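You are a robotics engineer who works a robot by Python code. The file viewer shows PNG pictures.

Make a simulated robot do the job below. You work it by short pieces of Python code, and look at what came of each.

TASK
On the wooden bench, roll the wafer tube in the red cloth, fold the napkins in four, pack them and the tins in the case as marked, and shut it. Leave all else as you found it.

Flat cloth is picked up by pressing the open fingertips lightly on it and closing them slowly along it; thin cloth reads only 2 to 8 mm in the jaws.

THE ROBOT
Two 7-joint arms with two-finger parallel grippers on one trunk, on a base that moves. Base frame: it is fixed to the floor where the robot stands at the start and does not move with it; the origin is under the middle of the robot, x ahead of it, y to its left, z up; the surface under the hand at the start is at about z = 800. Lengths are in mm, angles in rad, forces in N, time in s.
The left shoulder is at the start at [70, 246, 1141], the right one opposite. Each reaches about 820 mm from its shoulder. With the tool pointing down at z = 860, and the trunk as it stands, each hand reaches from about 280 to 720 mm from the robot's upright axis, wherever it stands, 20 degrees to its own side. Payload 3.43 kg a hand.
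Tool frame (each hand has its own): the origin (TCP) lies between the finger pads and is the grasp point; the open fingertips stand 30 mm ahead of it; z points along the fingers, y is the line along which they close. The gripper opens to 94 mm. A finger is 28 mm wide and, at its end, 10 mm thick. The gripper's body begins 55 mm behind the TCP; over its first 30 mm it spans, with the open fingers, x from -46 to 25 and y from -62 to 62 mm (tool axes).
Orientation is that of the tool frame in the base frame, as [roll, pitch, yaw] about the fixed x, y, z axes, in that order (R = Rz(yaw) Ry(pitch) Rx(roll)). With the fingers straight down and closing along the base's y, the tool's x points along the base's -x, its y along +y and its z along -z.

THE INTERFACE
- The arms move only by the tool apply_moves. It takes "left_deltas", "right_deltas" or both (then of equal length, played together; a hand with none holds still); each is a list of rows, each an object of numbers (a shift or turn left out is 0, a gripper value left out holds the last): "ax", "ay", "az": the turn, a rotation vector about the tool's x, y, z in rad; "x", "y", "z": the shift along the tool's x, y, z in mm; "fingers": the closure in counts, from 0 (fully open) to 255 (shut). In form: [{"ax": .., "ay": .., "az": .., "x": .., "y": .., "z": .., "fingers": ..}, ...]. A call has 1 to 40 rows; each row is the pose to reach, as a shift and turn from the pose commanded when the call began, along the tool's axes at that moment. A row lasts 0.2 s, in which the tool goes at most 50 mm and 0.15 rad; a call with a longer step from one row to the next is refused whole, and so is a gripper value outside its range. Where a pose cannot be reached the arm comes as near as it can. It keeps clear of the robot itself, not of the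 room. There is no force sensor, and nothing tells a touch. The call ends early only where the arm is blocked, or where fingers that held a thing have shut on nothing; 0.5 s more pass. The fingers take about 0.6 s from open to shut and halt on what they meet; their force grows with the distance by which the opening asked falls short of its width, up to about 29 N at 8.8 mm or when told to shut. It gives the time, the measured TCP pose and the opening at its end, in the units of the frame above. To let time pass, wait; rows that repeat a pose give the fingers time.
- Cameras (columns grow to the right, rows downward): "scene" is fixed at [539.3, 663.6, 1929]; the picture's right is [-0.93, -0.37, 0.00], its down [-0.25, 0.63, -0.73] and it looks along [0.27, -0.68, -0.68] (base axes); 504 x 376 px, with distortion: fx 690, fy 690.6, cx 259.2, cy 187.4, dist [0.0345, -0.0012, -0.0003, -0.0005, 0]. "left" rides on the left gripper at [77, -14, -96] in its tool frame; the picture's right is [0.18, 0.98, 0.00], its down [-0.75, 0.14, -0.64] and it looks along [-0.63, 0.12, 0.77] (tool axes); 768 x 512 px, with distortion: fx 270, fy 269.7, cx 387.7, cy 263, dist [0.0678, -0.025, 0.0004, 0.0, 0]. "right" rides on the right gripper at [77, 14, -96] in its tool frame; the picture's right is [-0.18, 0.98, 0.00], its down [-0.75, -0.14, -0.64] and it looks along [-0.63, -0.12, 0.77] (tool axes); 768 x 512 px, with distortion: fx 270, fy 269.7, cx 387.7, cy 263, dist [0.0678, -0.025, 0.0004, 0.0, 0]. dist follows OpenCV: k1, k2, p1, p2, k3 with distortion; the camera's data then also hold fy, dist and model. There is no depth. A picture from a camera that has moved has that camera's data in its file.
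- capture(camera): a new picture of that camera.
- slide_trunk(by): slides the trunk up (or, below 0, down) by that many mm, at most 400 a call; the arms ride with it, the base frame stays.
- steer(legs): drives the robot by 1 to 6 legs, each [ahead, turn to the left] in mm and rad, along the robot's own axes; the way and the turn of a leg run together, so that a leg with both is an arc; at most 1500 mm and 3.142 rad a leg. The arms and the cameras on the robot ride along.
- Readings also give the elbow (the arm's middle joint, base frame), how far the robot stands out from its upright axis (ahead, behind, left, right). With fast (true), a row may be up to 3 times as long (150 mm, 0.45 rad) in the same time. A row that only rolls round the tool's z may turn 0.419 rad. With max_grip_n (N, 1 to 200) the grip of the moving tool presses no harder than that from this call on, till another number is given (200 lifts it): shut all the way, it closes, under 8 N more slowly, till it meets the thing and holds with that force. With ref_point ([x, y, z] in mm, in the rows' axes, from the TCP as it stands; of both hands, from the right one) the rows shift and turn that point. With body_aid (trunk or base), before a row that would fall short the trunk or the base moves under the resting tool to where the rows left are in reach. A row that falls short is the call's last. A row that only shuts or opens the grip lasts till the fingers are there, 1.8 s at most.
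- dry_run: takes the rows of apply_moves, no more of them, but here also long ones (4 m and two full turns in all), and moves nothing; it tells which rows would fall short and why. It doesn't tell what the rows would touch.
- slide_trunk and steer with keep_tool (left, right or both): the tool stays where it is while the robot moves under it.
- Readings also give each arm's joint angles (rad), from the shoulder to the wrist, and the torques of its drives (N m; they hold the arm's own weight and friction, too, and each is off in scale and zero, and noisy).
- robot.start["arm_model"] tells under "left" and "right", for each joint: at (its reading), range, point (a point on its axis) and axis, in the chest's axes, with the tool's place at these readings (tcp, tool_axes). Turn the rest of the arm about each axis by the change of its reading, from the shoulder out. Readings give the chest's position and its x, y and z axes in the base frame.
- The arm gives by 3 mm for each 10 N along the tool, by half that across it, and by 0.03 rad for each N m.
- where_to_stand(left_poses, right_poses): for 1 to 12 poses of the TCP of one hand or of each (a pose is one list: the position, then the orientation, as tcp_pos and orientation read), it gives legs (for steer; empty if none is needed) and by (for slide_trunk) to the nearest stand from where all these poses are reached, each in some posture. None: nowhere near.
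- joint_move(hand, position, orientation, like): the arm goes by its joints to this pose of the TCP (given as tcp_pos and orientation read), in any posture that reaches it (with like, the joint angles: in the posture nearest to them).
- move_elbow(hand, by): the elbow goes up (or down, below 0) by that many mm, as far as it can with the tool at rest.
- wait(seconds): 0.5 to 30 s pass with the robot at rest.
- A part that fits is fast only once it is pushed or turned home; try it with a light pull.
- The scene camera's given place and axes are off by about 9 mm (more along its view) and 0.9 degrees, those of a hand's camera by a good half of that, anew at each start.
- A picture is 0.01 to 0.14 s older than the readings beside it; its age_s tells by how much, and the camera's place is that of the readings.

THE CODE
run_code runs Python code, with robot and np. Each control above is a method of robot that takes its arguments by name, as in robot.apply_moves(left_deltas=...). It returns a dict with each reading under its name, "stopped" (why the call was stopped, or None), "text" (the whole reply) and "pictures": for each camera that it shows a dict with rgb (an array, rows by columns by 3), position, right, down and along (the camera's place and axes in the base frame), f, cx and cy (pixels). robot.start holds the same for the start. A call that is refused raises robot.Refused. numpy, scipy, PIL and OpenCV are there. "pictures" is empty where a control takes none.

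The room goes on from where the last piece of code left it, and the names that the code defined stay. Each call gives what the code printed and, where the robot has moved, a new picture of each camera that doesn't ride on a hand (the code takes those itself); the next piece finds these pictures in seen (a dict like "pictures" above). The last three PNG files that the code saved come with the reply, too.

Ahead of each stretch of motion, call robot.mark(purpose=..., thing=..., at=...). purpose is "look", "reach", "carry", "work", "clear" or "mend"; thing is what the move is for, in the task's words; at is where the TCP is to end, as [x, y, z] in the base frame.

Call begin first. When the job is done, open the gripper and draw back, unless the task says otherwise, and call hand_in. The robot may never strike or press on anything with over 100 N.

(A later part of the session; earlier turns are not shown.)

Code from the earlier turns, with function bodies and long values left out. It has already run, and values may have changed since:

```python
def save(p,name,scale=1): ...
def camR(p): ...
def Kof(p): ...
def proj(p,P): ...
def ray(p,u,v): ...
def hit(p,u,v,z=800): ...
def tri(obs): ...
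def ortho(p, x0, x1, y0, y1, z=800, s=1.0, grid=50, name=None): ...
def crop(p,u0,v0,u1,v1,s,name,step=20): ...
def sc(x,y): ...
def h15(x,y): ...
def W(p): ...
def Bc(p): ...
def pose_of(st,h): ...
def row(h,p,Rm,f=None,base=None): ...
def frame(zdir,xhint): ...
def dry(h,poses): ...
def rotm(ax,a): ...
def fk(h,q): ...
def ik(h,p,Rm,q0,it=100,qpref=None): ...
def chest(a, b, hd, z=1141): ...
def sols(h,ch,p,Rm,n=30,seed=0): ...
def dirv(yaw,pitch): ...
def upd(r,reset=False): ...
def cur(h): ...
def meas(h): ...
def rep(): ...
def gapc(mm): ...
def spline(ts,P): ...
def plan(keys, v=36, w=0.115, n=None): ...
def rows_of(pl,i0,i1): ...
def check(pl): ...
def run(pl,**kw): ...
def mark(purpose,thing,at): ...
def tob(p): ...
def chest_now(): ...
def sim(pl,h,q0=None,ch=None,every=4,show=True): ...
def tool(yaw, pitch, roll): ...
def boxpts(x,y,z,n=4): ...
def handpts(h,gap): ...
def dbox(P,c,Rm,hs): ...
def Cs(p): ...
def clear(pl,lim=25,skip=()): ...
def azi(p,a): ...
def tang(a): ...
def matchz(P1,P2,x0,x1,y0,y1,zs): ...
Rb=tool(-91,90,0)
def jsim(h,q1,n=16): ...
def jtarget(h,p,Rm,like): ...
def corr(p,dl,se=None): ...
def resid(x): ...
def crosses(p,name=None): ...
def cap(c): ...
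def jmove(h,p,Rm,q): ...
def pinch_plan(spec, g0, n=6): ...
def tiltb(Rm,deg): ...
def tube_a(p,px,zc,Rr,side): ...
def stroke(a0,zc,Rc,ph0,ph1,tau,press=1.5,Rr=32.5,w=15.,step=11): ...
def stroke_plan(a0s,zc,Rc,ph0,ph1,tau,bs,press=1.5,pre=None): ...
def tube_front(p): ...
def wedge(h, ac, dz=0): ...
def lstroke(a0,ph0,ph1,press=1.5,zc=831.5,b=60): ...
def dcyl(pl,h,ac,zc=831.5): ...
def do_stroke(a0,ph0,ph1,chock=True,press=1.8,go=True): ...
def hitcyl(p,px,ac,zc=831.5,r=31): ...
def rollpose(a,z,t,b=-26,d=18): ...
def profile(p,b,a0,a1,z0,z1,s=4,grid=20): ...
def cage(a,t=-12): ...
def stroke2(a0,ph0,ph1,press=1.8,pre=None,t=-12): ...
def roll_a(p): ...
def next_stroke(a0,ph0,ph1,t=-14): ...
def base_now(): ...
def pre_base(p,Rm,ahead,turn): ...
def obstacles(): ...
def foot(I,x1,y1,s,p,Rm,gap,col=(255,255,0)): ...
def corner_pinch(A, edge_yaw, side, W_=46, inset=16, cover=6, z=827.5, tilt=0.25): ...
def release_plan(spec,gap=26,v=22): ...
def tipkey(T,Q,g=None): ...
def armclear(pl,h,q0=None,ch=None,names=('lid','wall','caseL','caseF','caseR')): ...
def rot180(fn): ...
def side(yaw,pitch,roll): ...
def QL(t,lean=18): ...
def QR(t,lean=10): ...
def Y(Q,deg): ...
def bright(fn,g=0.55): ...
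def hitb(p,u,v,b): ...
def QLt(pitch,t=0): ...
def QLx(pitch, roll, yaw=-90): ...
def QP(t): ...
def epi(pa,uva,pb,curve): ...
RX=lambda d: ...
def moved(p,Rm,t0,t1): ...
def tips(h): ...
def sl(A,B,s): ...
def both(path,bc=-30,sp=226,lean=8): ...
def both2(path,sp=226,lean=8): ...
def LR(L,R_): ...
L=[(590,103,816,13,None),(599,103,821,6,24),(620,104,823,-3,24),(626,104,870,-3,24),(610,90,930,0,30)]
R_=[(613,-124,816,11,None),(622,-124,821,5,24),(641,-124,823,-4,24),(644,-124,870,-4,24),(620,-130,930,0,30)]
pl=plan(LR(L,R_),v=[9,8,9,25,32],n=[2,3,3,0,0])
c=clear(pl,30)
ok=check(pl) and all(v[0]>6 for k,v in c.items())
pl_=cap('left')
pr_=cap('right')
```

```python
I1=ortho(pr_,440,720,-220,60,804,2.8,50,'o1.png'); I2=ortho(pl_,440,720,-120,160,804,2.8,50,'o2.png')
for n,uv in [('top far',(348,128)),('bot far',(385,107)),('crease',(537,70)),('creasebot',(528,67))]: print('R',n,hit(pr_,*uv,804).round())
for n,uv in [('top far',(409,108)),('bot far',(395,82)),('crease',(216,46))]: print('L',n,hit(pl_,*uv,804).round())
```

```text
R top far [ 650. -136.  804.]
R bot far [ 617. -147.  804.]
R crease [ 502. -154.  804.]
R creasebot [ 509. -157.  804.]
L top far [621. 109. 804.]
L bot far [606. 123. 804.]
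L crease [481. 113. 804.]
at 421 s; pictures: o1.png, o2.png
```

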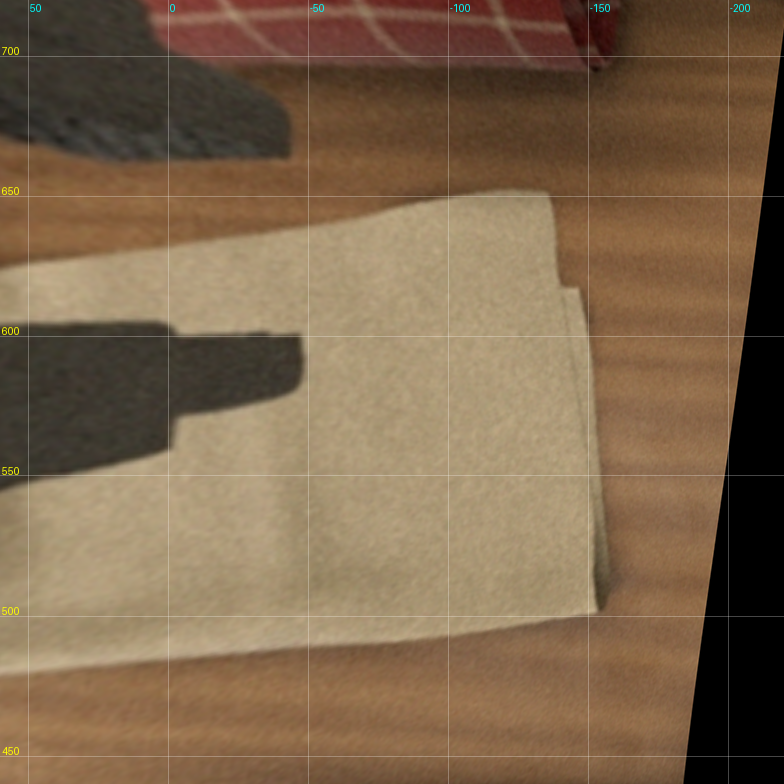

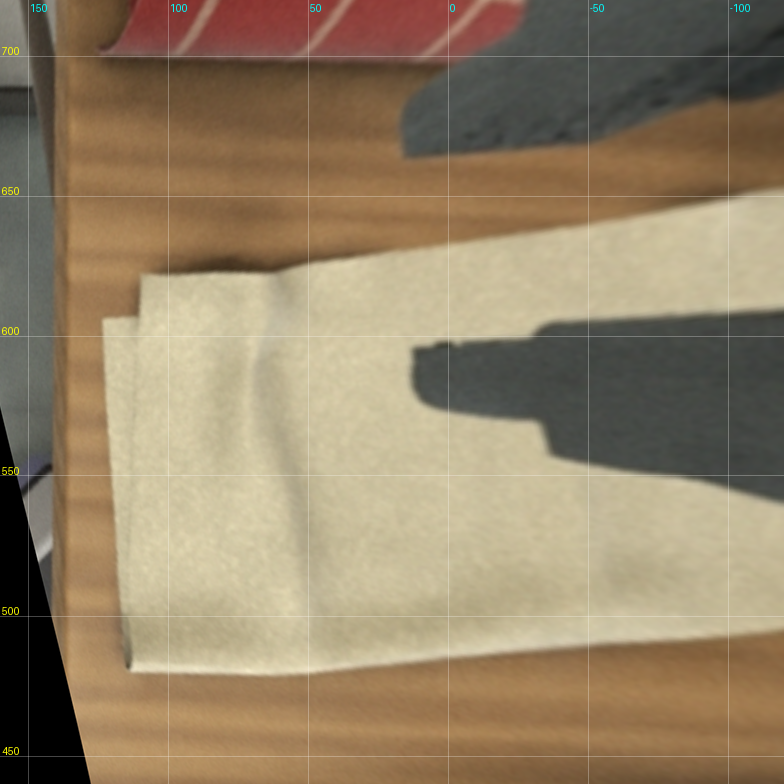

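```python
print(Rb.round(2).T)
sd=np.array([np.cos(np.radians(94.5)),np.sin(np.radians(94.5)),0])
Qe=tool(4.5,90,180); print(Qe.round(2).T)
E=np.array([556,113.5,0]); g0=38
Pp=E-sd*g0/2+[0,0,828.5]; print(Pp)
pl=plan({'left':[([580,94,935],tool(-35,87,180),34),(Pp+[0,0,32],Qe,g0)],'right':[([618,-240,1005],tool(88,66,180),40),([615,-335,1020],tool(84,46,180),50)]},v=32,w=0.13)
c=clear(pl,30); sim(pl,'left'); sim(pl,'right'); armclear(pl,'right')
mark('reach','cream napkin',Pp)
ok=check(pl) and all(v[0]>15 for k,v in c.items())
if ok: run(pl)
rep()
pl_=cap('left'); pr_=cap('right'); save(pl_,'l.png',1.4)
I=ortho(pl_,480,640,20,160,803,5,20,'o2.png')
```

```text
[[-0.02 -1.    0.  ]
 [-1.    0.02 -0.  ]
 [-0.   -0.   -1.  ]]
[[-1.   -0.08 -0.  ]
 [-0.08  1.   -0.  ]
 [ 0.    0.   -1.  ]]
[557.49  94.56 828.5 ]
clear {'hands': (154, 0)}
0 [608.  94. 958.] [ 1.93  1.    1.21  2.19 -0.96 -1.53  0.18] [ 440.  407. 1196.] 0.0 0.0
4 [593.  94. 948.] [ 1.99  0.98  1.12  2.26 -1.02 -1.51  0.7 ] [ 441.  404. 1206.] 0.0 0.0
8 [576.  94. 926.] [ 2.03  0.93  1.02  2.3  -1.09 -1.46  1.21] [ 448.  396. 1214.] 0.0 0.0
12 [559.  95. 867.] [ 1.94  0.87  0.91  2.3  -1.27 -1.33  1.7 ] [ 466.  385. 1200.] 0.0 0.0
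13 [557.  95. 860.] [ 1.94  0.86  0.89  2.29 -1.28 -1.32  1.82] [ 469.  382. 1199.] 0.0 0.0
0 [ 620. -141.  963.] [ 2.33  0.49  0.81  2.04 -0.69 -1.03 -0.24] [ 478. -433. 1309.] 0.0 0.0
4 [ 619. -193.  988.] [ 2.4   0.79  0.75  2.14 -0.67 -1.06 -0.36] [ 434. -506. 1289.] 0.0 0.0
8 [ 618. -257. 1008.] [ 2.5   1.14  0.67  2.17 -0.62 -1.18 -0.49] [ 372. -570. 1238.] 0.0 0.0
12 [ 615. -327. 1019.] [ 2.59  1.55  0.61  2.11 -0.53 -1.41 -0.62] [ 305. -603. 1150.] 0.0 0.0
13 [ 615. -335. 1020.] [ 2.59  1.6   0.61  2.1  -0.51 -1.43 -0.65] [ 296. -604. 1135.] 0.0 0.0
arm right {} q end [ 2.59  1.6   0.61  2.1  -0.51 -1.43 -0.65]
14 rows: every row is in reach
left p [557.4  95.3 860.9] cmd [557.5  94.6 860.5] z [-0.  0. -1.] x [-1.   -0.08  0.  ] gap 38.7 q [ 1.93  0.86  0.9   2.29 -1.28 -1.32  1.82] elb [ 468.  383. 1198.]
right p [ 615.7 -334.8 1019.7] cmd [ 615. -335. 1020.] z [ 0.07  0.69 -0.72] x [-0.08 -0.72 -0.69] gap 48.2 q [ 2.58  1.6   0.62  2.1  -0.51 -1.42 -0.65] elb [ 297. -604. 1137.]
t 424.7 base [196. -68.] 0.1 chest [ 200.  -68. 1143.] stopped None
at 425 s; pictures: scene, l.png, o2.png
```

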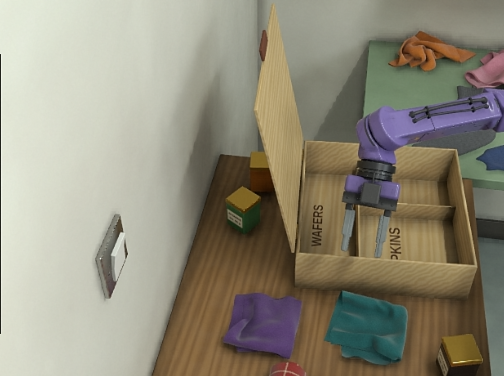

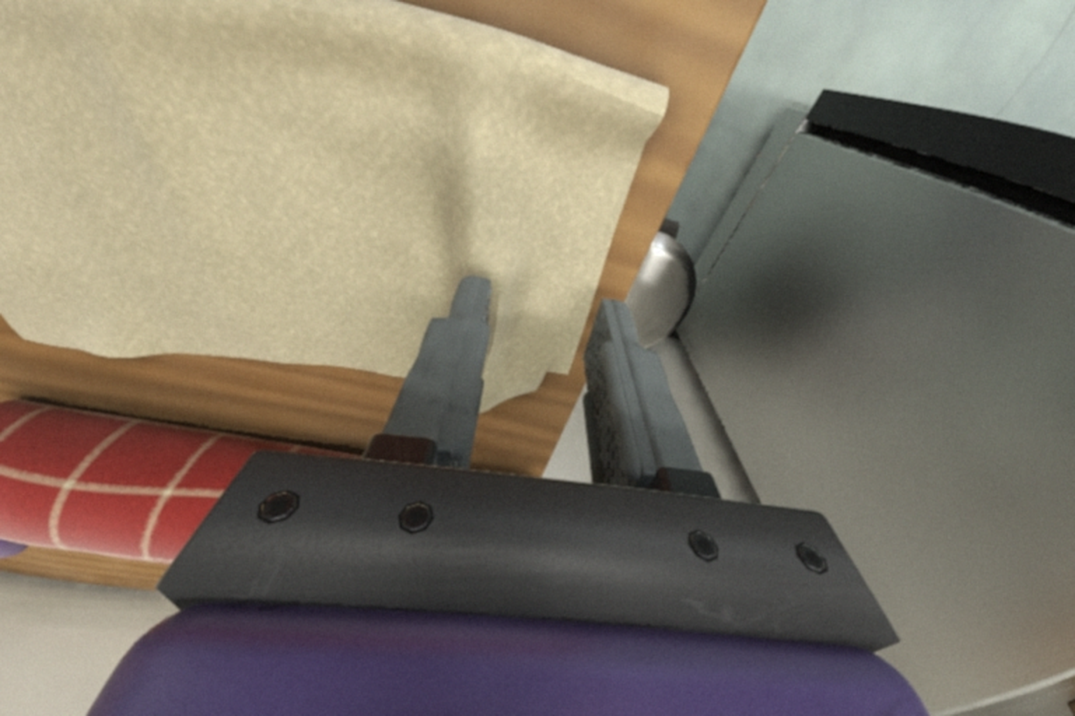

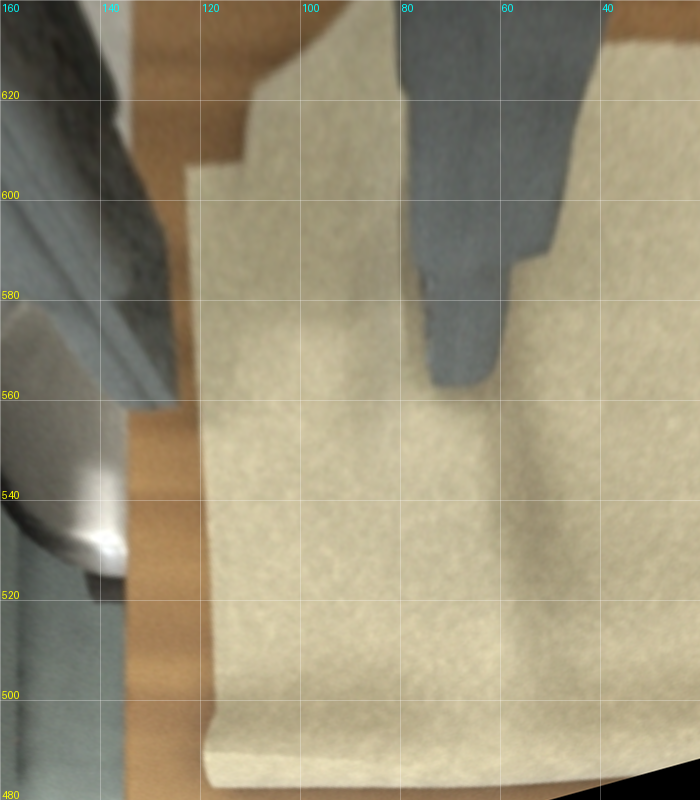

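```python
Pp=Pp+[0,-0.5,0]
pl=plan({'left':[(Pp+[0,0,8],Qe,g0),(Pp,Qe,g0)]},v=[16,5])
mark('reach','cream napkin',Pp); run(pl); rep()
pa=cap('left'); crop(pa,300,120,520,300,4,'la.png')
mark('work','cream napkin',Pp-sd*17)
pl=pinch_plan({'left':-sd*(g0-3)/2},g0)
run(pl,max_grip_n=25); rep()
pl_=cap('left'); save(pl_,'l.png',1.4); crop(pl_,300,120,520,300,4,'lc.png')
```

```text
left p [557.3  94.4 831.5] cmd [557.5  94.1 828.5] z [-0.  0. -1.] x [-1.   -0.08  0.  ] gap 36.1 q [ 1.85  0.83  0.88  2.25 -1.38 -1.28  1.83] elb [ 478.  377. 1183.]
right p [ 615.1 -334.7 1019.9] cmd [ 615. -335. 1020.] z [ 0.07  0.69 -0.72] x [-0.07 -0.72 -0.69] gap 48.2 q [ 2.58  1.6   0.62  2.1  -0.51 -1.42 -0.65] elb [ 297. -604. 1137.]
t 426.0 base [196. -68.] 0.1 chest [ 199.  -68. 1142.] stopped None
left p [558.7  77.4 831.5] cmd [558.9  76.6 828.5] z [ 0.    0.01 -1.  ] x [-1.   -0.08 -0.  ] gap 2.0 q [ 1.84  0.76  0.9   2.23 -1.36 -1.27  1.87] elb [ 492.  362. 1186.]
right p [ 615.  -334.6 1020. ] cmd [ 615. -335. 1020.] z [ 0.07  0.69 -0.72] x [-0.07 -0.72 -0.69] gap 48.2 q [ 2.58  1.6   0.62  2.1  -0.51 -1.42 -0.65] elb [ 297. -604. 1137.]
t 427.9 base [196. -68.] 0.1 chest [ 199.  -68. 1142.] stopped None
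at 428 s; pictures: scene, la.png, l.png, lc.png
```

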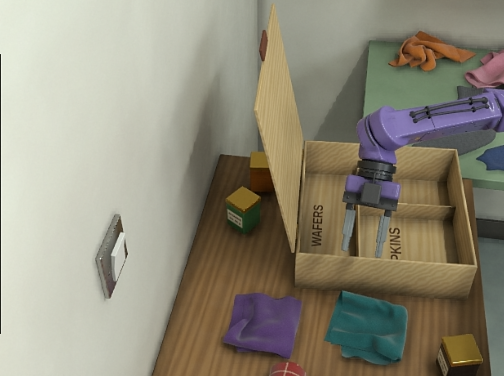

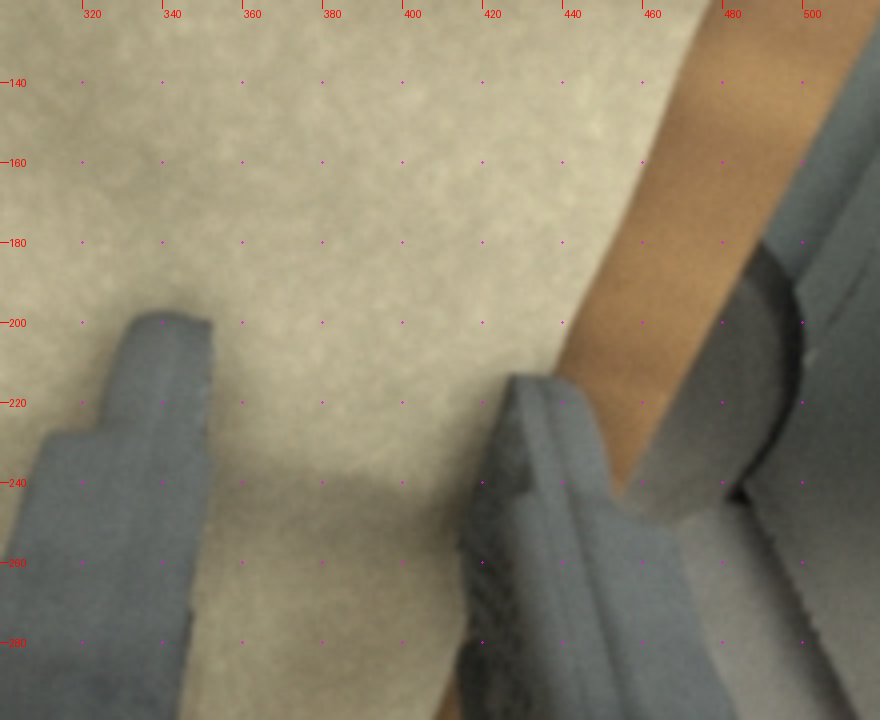

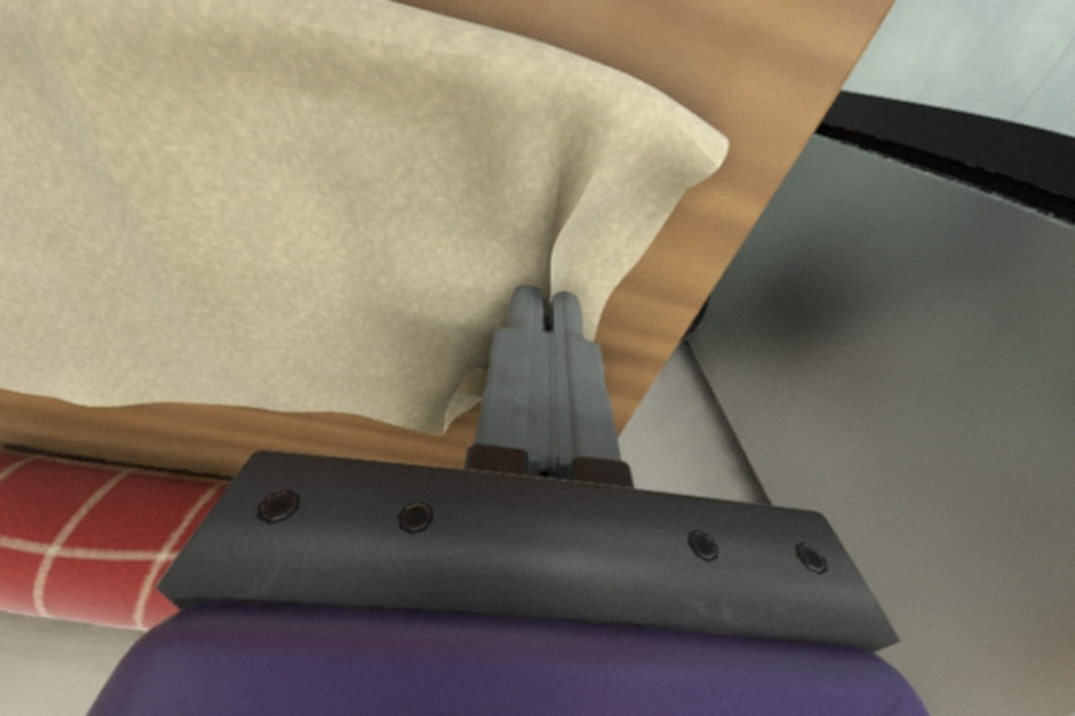

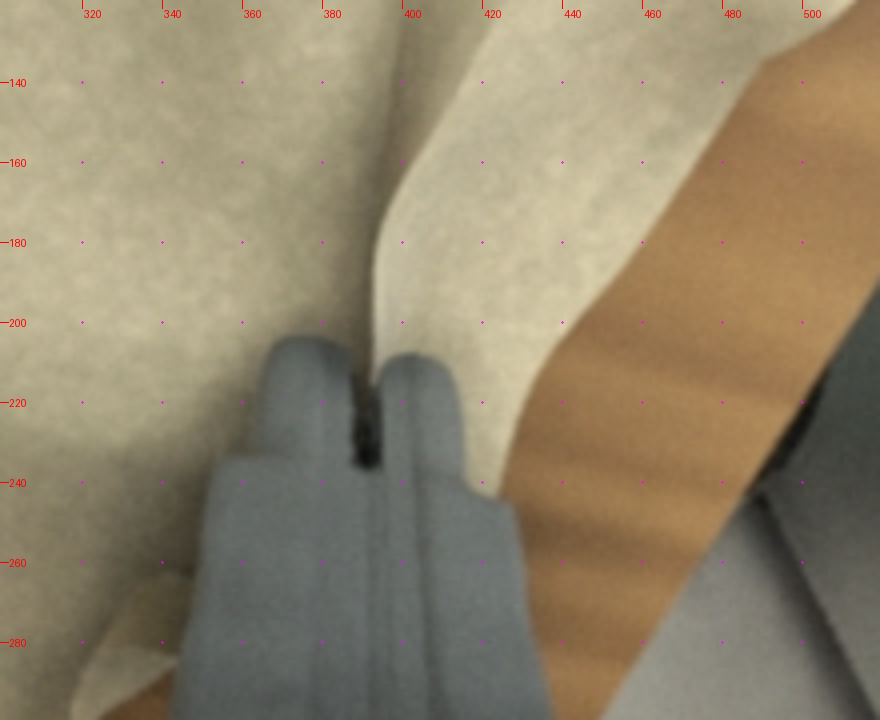

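```python
P0=np.array([558.9,76.6,0])
def arc(s,z,t):
    # s: travel along the strip toward the right; t: fingers point back toward the crease
    Q=rotm(np.cross([0,0,1],sd),np.radians(-t))@Qe
    return tipkey(P0-sd*s+[0,0,z],Q)
print(arc(0,800,20)[1][:,2])
pl=plan({'left':[arc(6,828,-4),arc(28,865,-6),arc(62,890,-3)]},v=[12,18,20])
c=clear({'right':[(cur('right')[0],cur('right')[1],128)]*len(pl['left']),**pl},30)
mark('work','cream napkin',pl['left'][-1][0])
if check(pl): run(pl)
rep()
pl_=cap('left'); pr_=cap('right'); save(pl_,'l.png',1.4); save(pr_,'r.png',1.4)
```

```text
[-0.03  0.34 -0.94]
clear {('left', 'fing', 'bench'): (5.2, 0), 'hands': (260, 8)}
9 rows: every row is in reach
left p [563.7  16.2 920.3] cmd [563.6  16.4 920. ] z [ 0.   -0.05 -1.  ] x [-1.   -0.08  0.  ] gap 2.0 q [ 2.    0.64  1.06  2.22 -1.04 -1.34  1.91] elb [ 500.  332. 1233.]
right p [ 615.8 -334.3 1019.9] cmd [ 615. -335. 1020.] z [ 0.07  0.69 -0.72] x [-0.08 -0.72 -0.69] gap 48.2 q [ 2.58  1.6   0.62  2.1  -0.51 -1.42 -0.65] elb [ 297. -604. 1137.]
t 430.3 base [196. -68.] 0.1 chest [ 200.  -68. 1142.] stopped None
at 430 s; pictures: scene, l.png, r.png
```

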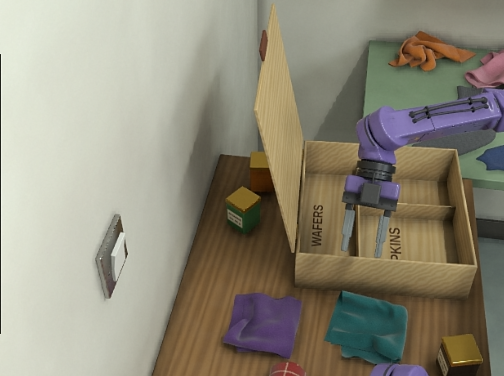

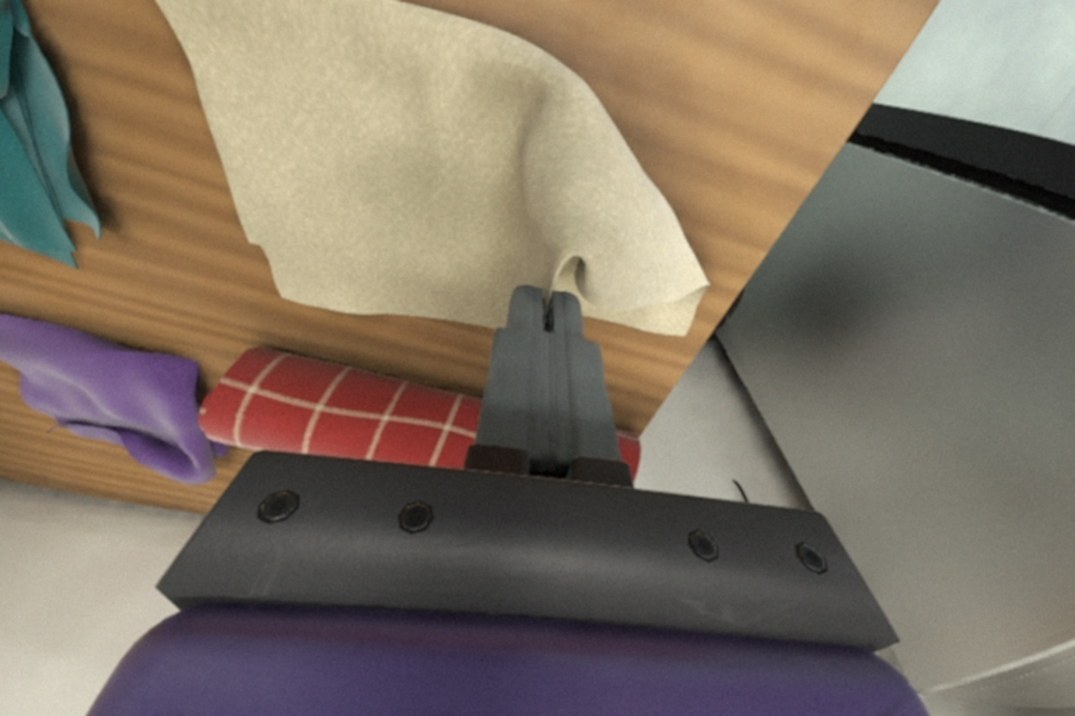

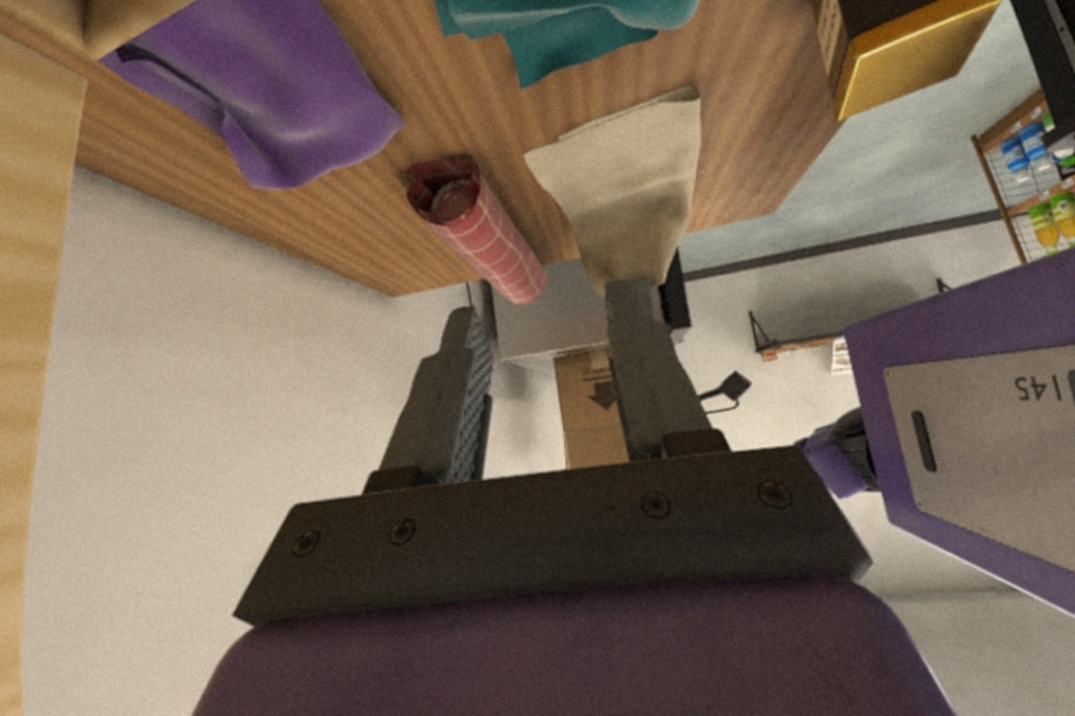

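```python
crop(pl_,340,20,540,260,4.5,'lc.png',10); crop(pr_,360,50,520,220,5.5,'rc.png',10)
for z in (830,850,870): print(z,hit(pl_,506,204,z).round(),hit(pl_,490,238,z).round())
print(hit(pl_,178,173,803).round(),hit(pl_,202,212,803).round())
```

```text
830 [558. 101. 830.] [588. 104. 830.]
850 [551.  90. 850.] [577.  93. 850.]
870 [543.  79. 870.] [567.  82. 870.]
[ 619. -150.  803.] [ 652. -138.  803.]
at 430 s; pictures: lc.png, rc.png
```

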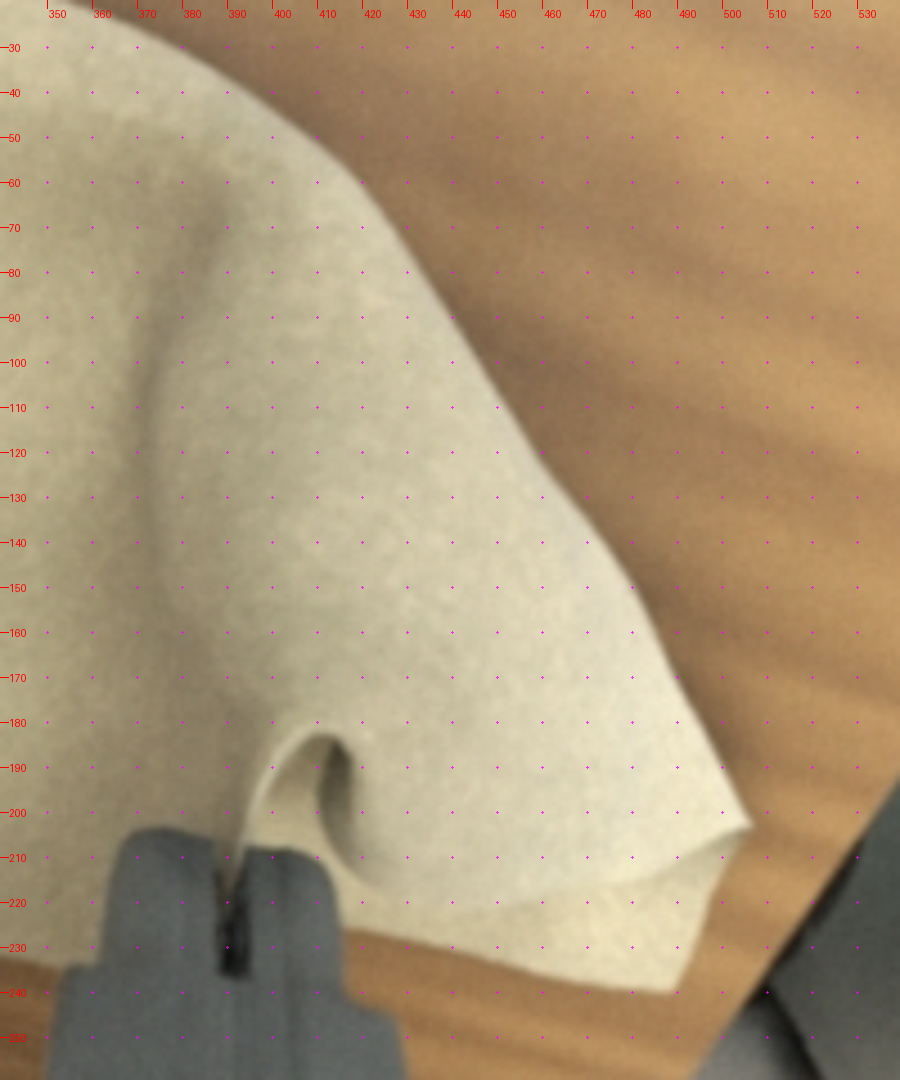

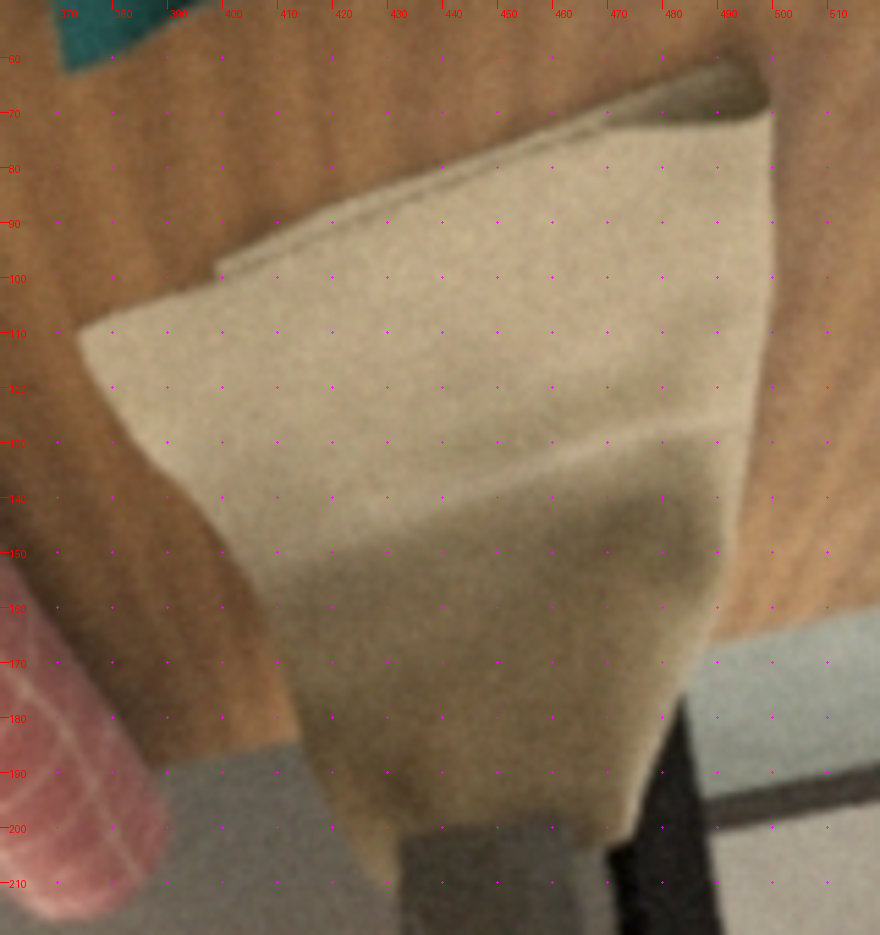

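```python
def arc(s,z,t,yw=0,da=0):
    Q=rotm(np.cross([0,0,1],sd),np.radians(-t))@Y(Qe,yw)
    return tipkey(P0-sd*s+[da,0,z],Q)
pl=plan({'left':[arc(98,898,6,8),arc(135,886,16,14),arc(160,866,22,15)]},v=[18,18,16])
c=clear({'right':[(cur('right')[0],cur('right')[1],128)]*len(pl['left']),**pl},30)
mark('work','cream napkin',pl['left'][-1][0])
if check(pl) and c['hands'][0]>60: run(pl)
rep()
pl_=cap('left'); pr_=cap('right'); save(pl_,'l.png',1.4); crop(pr_,340,30,560,260,4,'rc.png',20)
```

```text
clear {'hands': (103, 8)}
9 rows: every row is in reach
left p [572.1 -93.9 894.1] cmd [572.3 -94.1 893.8] z [-0.03  0.37 -0.93] x [-0.94 -0.32 -0.1 ] gap 2.0 q [ 1.99 -0.12  1.02  1.66 -0.63 -1.64  2.35] elb [ 536.  119. 1244.]
right p [ 615.8 -334.3 1019.9] cmd [ 615. -335. 1020.] z [ 0.07  0.69 -0.72] x [-0.08 -0.72 -0.69] gap 48.2 q [ 2.58  1.6   0.62  2.1  -0.51 -1.42 -0.65] elb [ 297. -604. 1137.]
t 432.6 base [196. -68.] 0.1 chest [ 200.  -68. 1142.] stopped None
at 433 s; pictures: scene, l.png, rc.png
```

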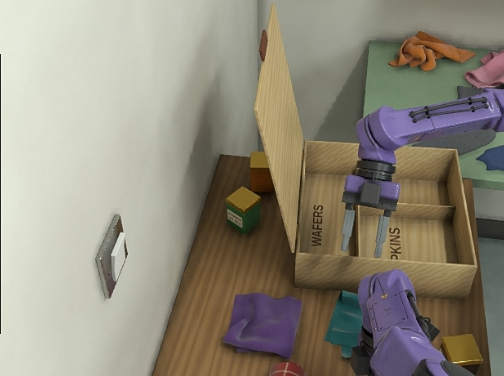

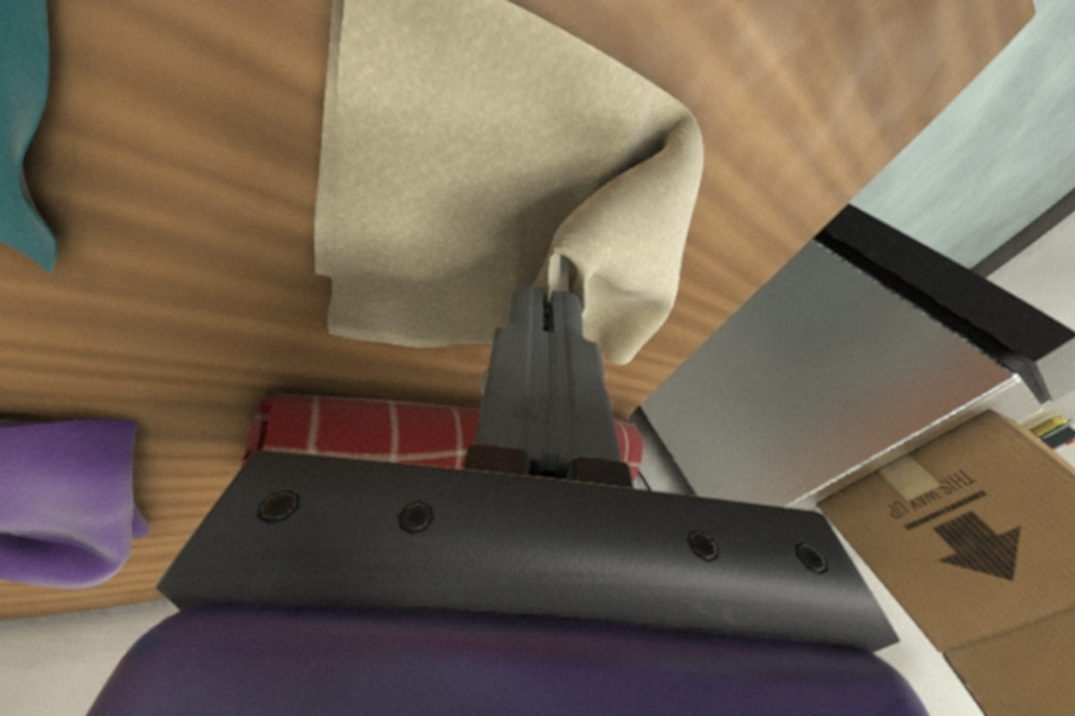

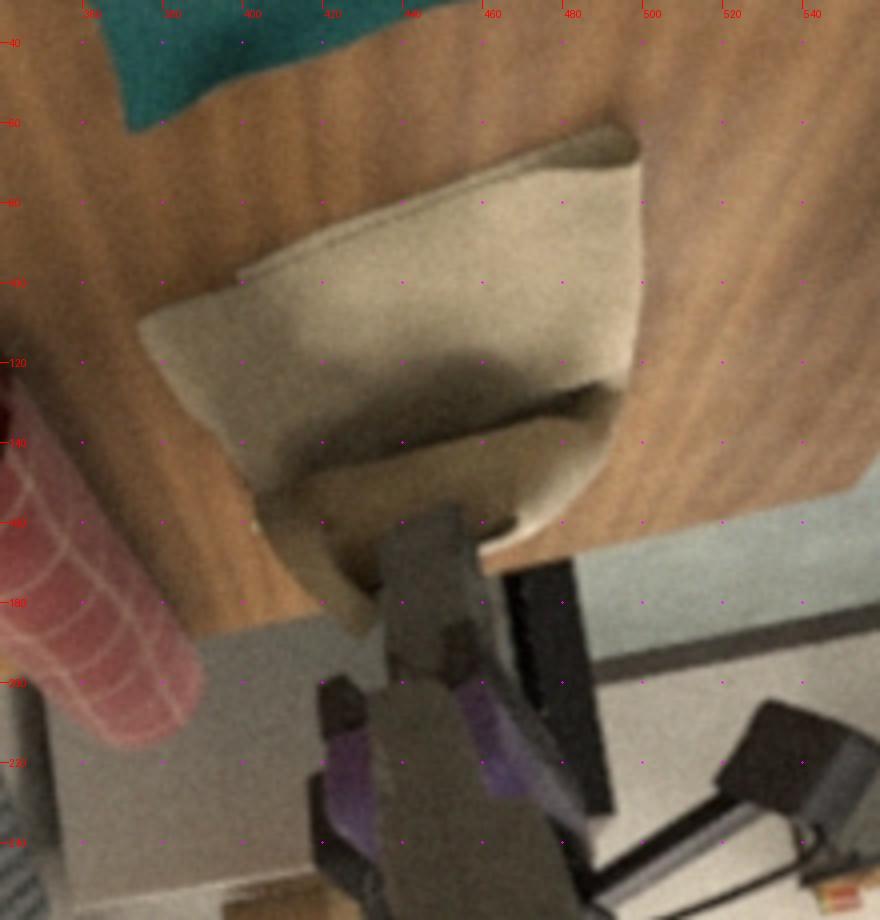

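```python
crop(pl_,330,50,530,290,4.5,'lc.png',10)
bright('rc.png')
pts=[(497,82),(503,110),(490,160),(482,215),(447,259),(418,186),(397,178),(470,105)]
for uv in pts: print(uv,[hit(pl_,*uv,z).round() for z in (810,830,850,865)])
for uv in [(495,128),(491,145),(470,164),(459,168),(469,159),(430,189),(403,160)]: print('R',uv,[hit(pr_,*uv,z).round() for z in (810,830,850,865)])
```

```text
(497, 82) [array([489., -26., 810.]), array([491., -43., 830.]), array([494., -61., 850.]), array([495., -74., 865.])]
(503, 110) [array([498.,  -7., 810.]), array([499., -27., 830.]), array([500., -47., 850.]), array([501., -62., 865.])]
(490, 160) [array([527.,  14., 810.]), array([524.,  -9., 830.]), array([522., -31., 850.]), array([520., -48., 865.])]
(482, 215) [array([570.,  53., 810.]), array([562.,  26., 830.]), array([554.,  -1., 850.]), array([548., -22., 865.])]
(447, 259) [array([630.,  59., 810.]), array([614.,  31., 830.]), array([599.,   3., 850.]), array([588., -18., 865.])]
(418, 186) [array([566., -32., 810.]), array([559., -49., 830.]), array([551., -66., 850.]), array([546., -78., 865.])]
(397, 178) [array([566., -53., 810.]), array([559., -67., 830.]), array([551., -81., 850.]), array([546., -92., 865.])]
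(470, 105) [array([506., -33., 810.]), array([506., -50., 830.]), array([506., -67., 850.]), array([507., -79., 865.])]
R (495, 128) [array([492., -33., 810.]), array([500., -71., 830.]), array([ 509., -109.,  850.]), array([ 515., -138.,  865.])]
R (491, 145) [array([490.,  18., 810.]), array([499., -24., 830.]), array([508., -67., 850.]), array([514., -98., 865.])]
R (470, 164) [array([521.,  75., 810.]), array([527.,  28., 830.]), array([533., -20., 850.]), array([537., -55., 865.])]
R (459, 168) [array([541.,  82., 810.]), array([545.,  34., 830.]), array([550., -14., 850.]), array([553., -50., 865.])]
R (469, 159) [array([524.,  52., 810.]), array([530.,   7., 830.]), array([535., -39., 850.]), array([540., -73., 865.])]
R (430, 189) [array([605., 162., 810.]), array([603., 107., 830.]), array([602.,  52., 850.]), array([601.,  10., 865.])]
R (403, 160) [array([639.,  -6., 810.]), array([634., -47., 830.]), array([630., -87., 850.]), array([ 626., -117.,  865.])]
at 433 s; pictures: lc.png, rc.png
```

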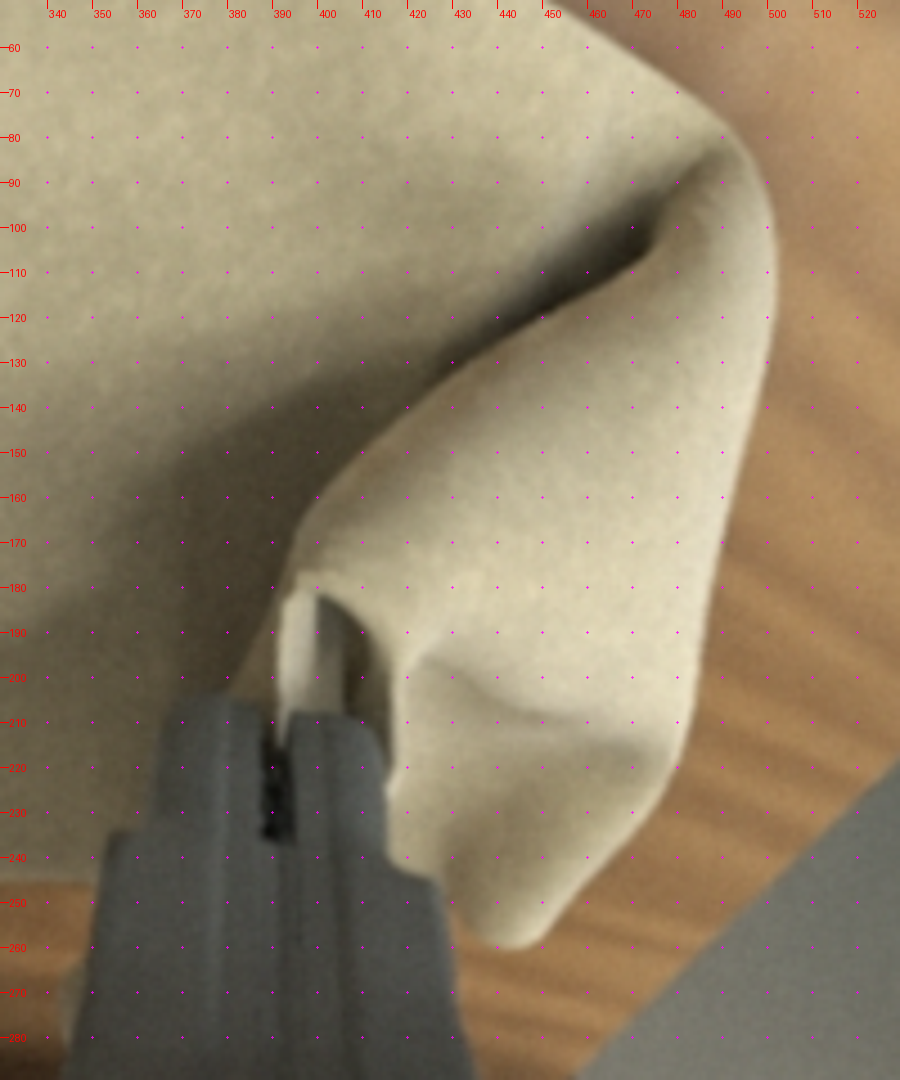

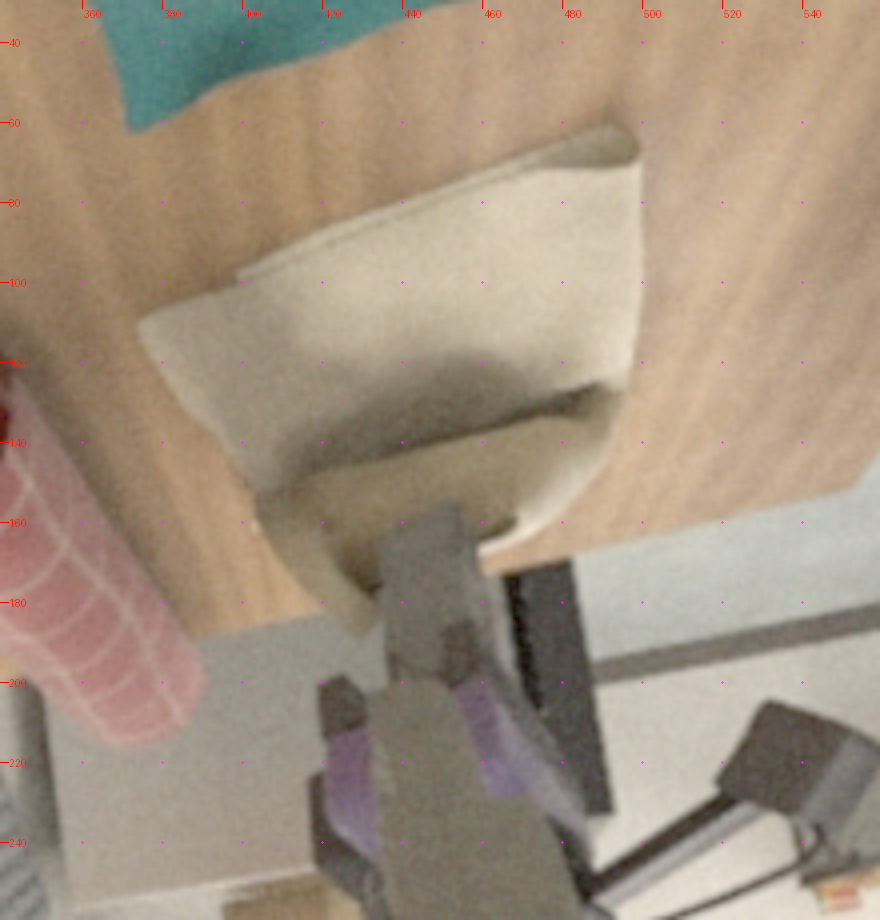

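```python
pl=plan({'left':[arc(175,846,23,0),arc(186,824,22,-12)]},v=[12,10],w=0.1)
c=clear({'right':[(cur('right')[0],cur('right')[1],128)]*len(pl['left']),**pl},30)
mark('work','cream napkin',pl['left'][-1][0])
if check(pl) and c['hands'][0]>50: run(pl)
rep()
pl_=cap('left'); pr_=cap('right'); save(pl_,'l.png',1.4); crop(pr_,340,30,560,260,4,'rc.png',20); bright('rc.png')
```

```text
clear {('left', 'fing', 'bench'): (19.2, 5), 'hands': (65, 5)}
6 rows: every row is in reach
left p [ 574.4 -119.5  852.2] cmd [ 574.4 -120.   851.8] z [-0.03  0.37 -0.93] x [-0.99  0.11  0.08] gap 2.0 q [ 1.8  -0.18  1.05  1.52 -0.74 -1.71  1.94] elb [ 546.  102. 1190.]
right p [ 615.9 -334.3 1019.8] cmd [ 615. -335. 1020.] z [ 0.07  0.69 -0.72] x [-0.08 -0.72 -0.69] gap 48.2 q [ 2.58  1.6   0.62  2.1  -0.51 -1.42 -0.65] elb [ 297. -604. 1137.]
t 434.3 base [196. -68.] 0.1 chest [ 200.  -68. 1142.] stopped None
at 434 s; pictures: scene, l.png, rc.png
```

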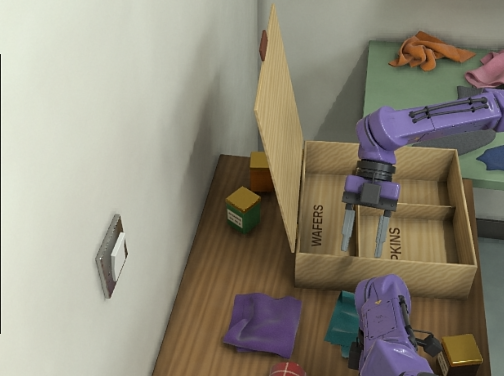

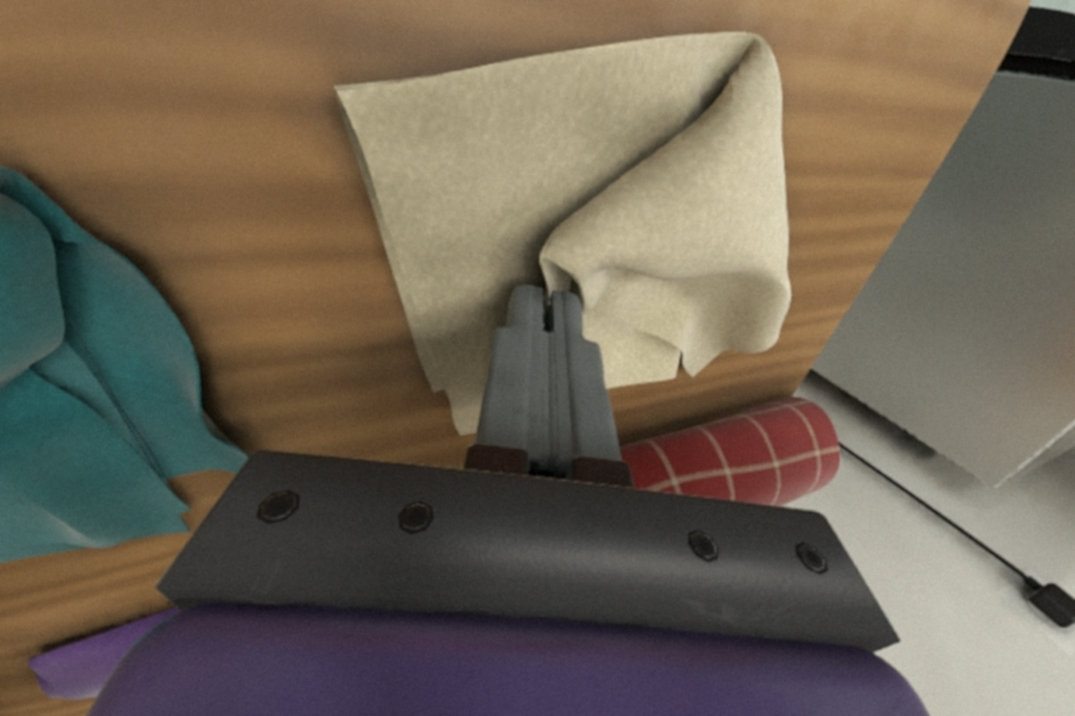

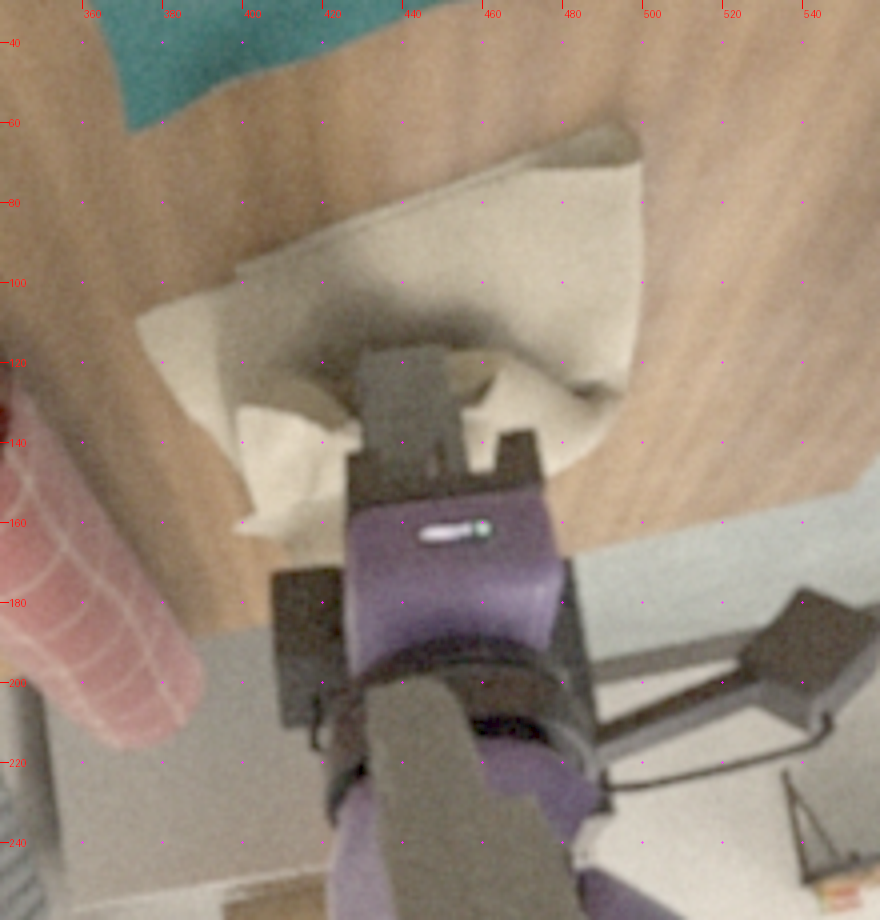

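```python
pl=plan({'left':[arc(165,864,20,-4),arc(105,899,6,0),arc(50,884,-8,0),arc(16,850,-12,0)]},v=[20,26,24,18],w=0.1)
c=clear({'right':[(cur('right')[0],cur('right')[1],128)]*len(pl['left']),**pl},30)
mark('mend','cream napkin',pl['left'][-1][0])
if check(pl) and c['hands'][0]>50: run(pl)
rep()
pl_=cap('left'); pr_=cap('right'); save(pl_,'l.png',1.4); crop(pr_,340,30,560,260,4,'rc.png',20); bright('rc.png')
```

```text
clear {('left', 'fing', 'bench'): (29.5, 0), 'hands': (74, 0)}
12 rows: every row is in reach
left p [559.5  68.1 879.2] cmd [559.7  66.9 879.3] z [ 0.02 -0.21 -0.98] x [-1.   -0.08 -0.  ] gap 2.0 q [ 1.85  0.98  1.02  2.33 -1.3  -1.21  1.72] elb [ 448.  404. 1178.]
right p [ 615.7 -333.9 1019.9] cmd [ 615. -335. 1020.] z [ 0.07  0.69 -0.72] x [-0.08 -0.72 -0.69] gap 48.2 q [ 2.58  1.6   0.62  2.1  -0.51 -1.42 -0.65] elb [ 297. -604. 1137.]
t 437.2 base [196. -68.] 0.1 chest [ 200.  -68. 1143.] stopped None
at 437 s; pictures: scene, l.png, rc.png
```

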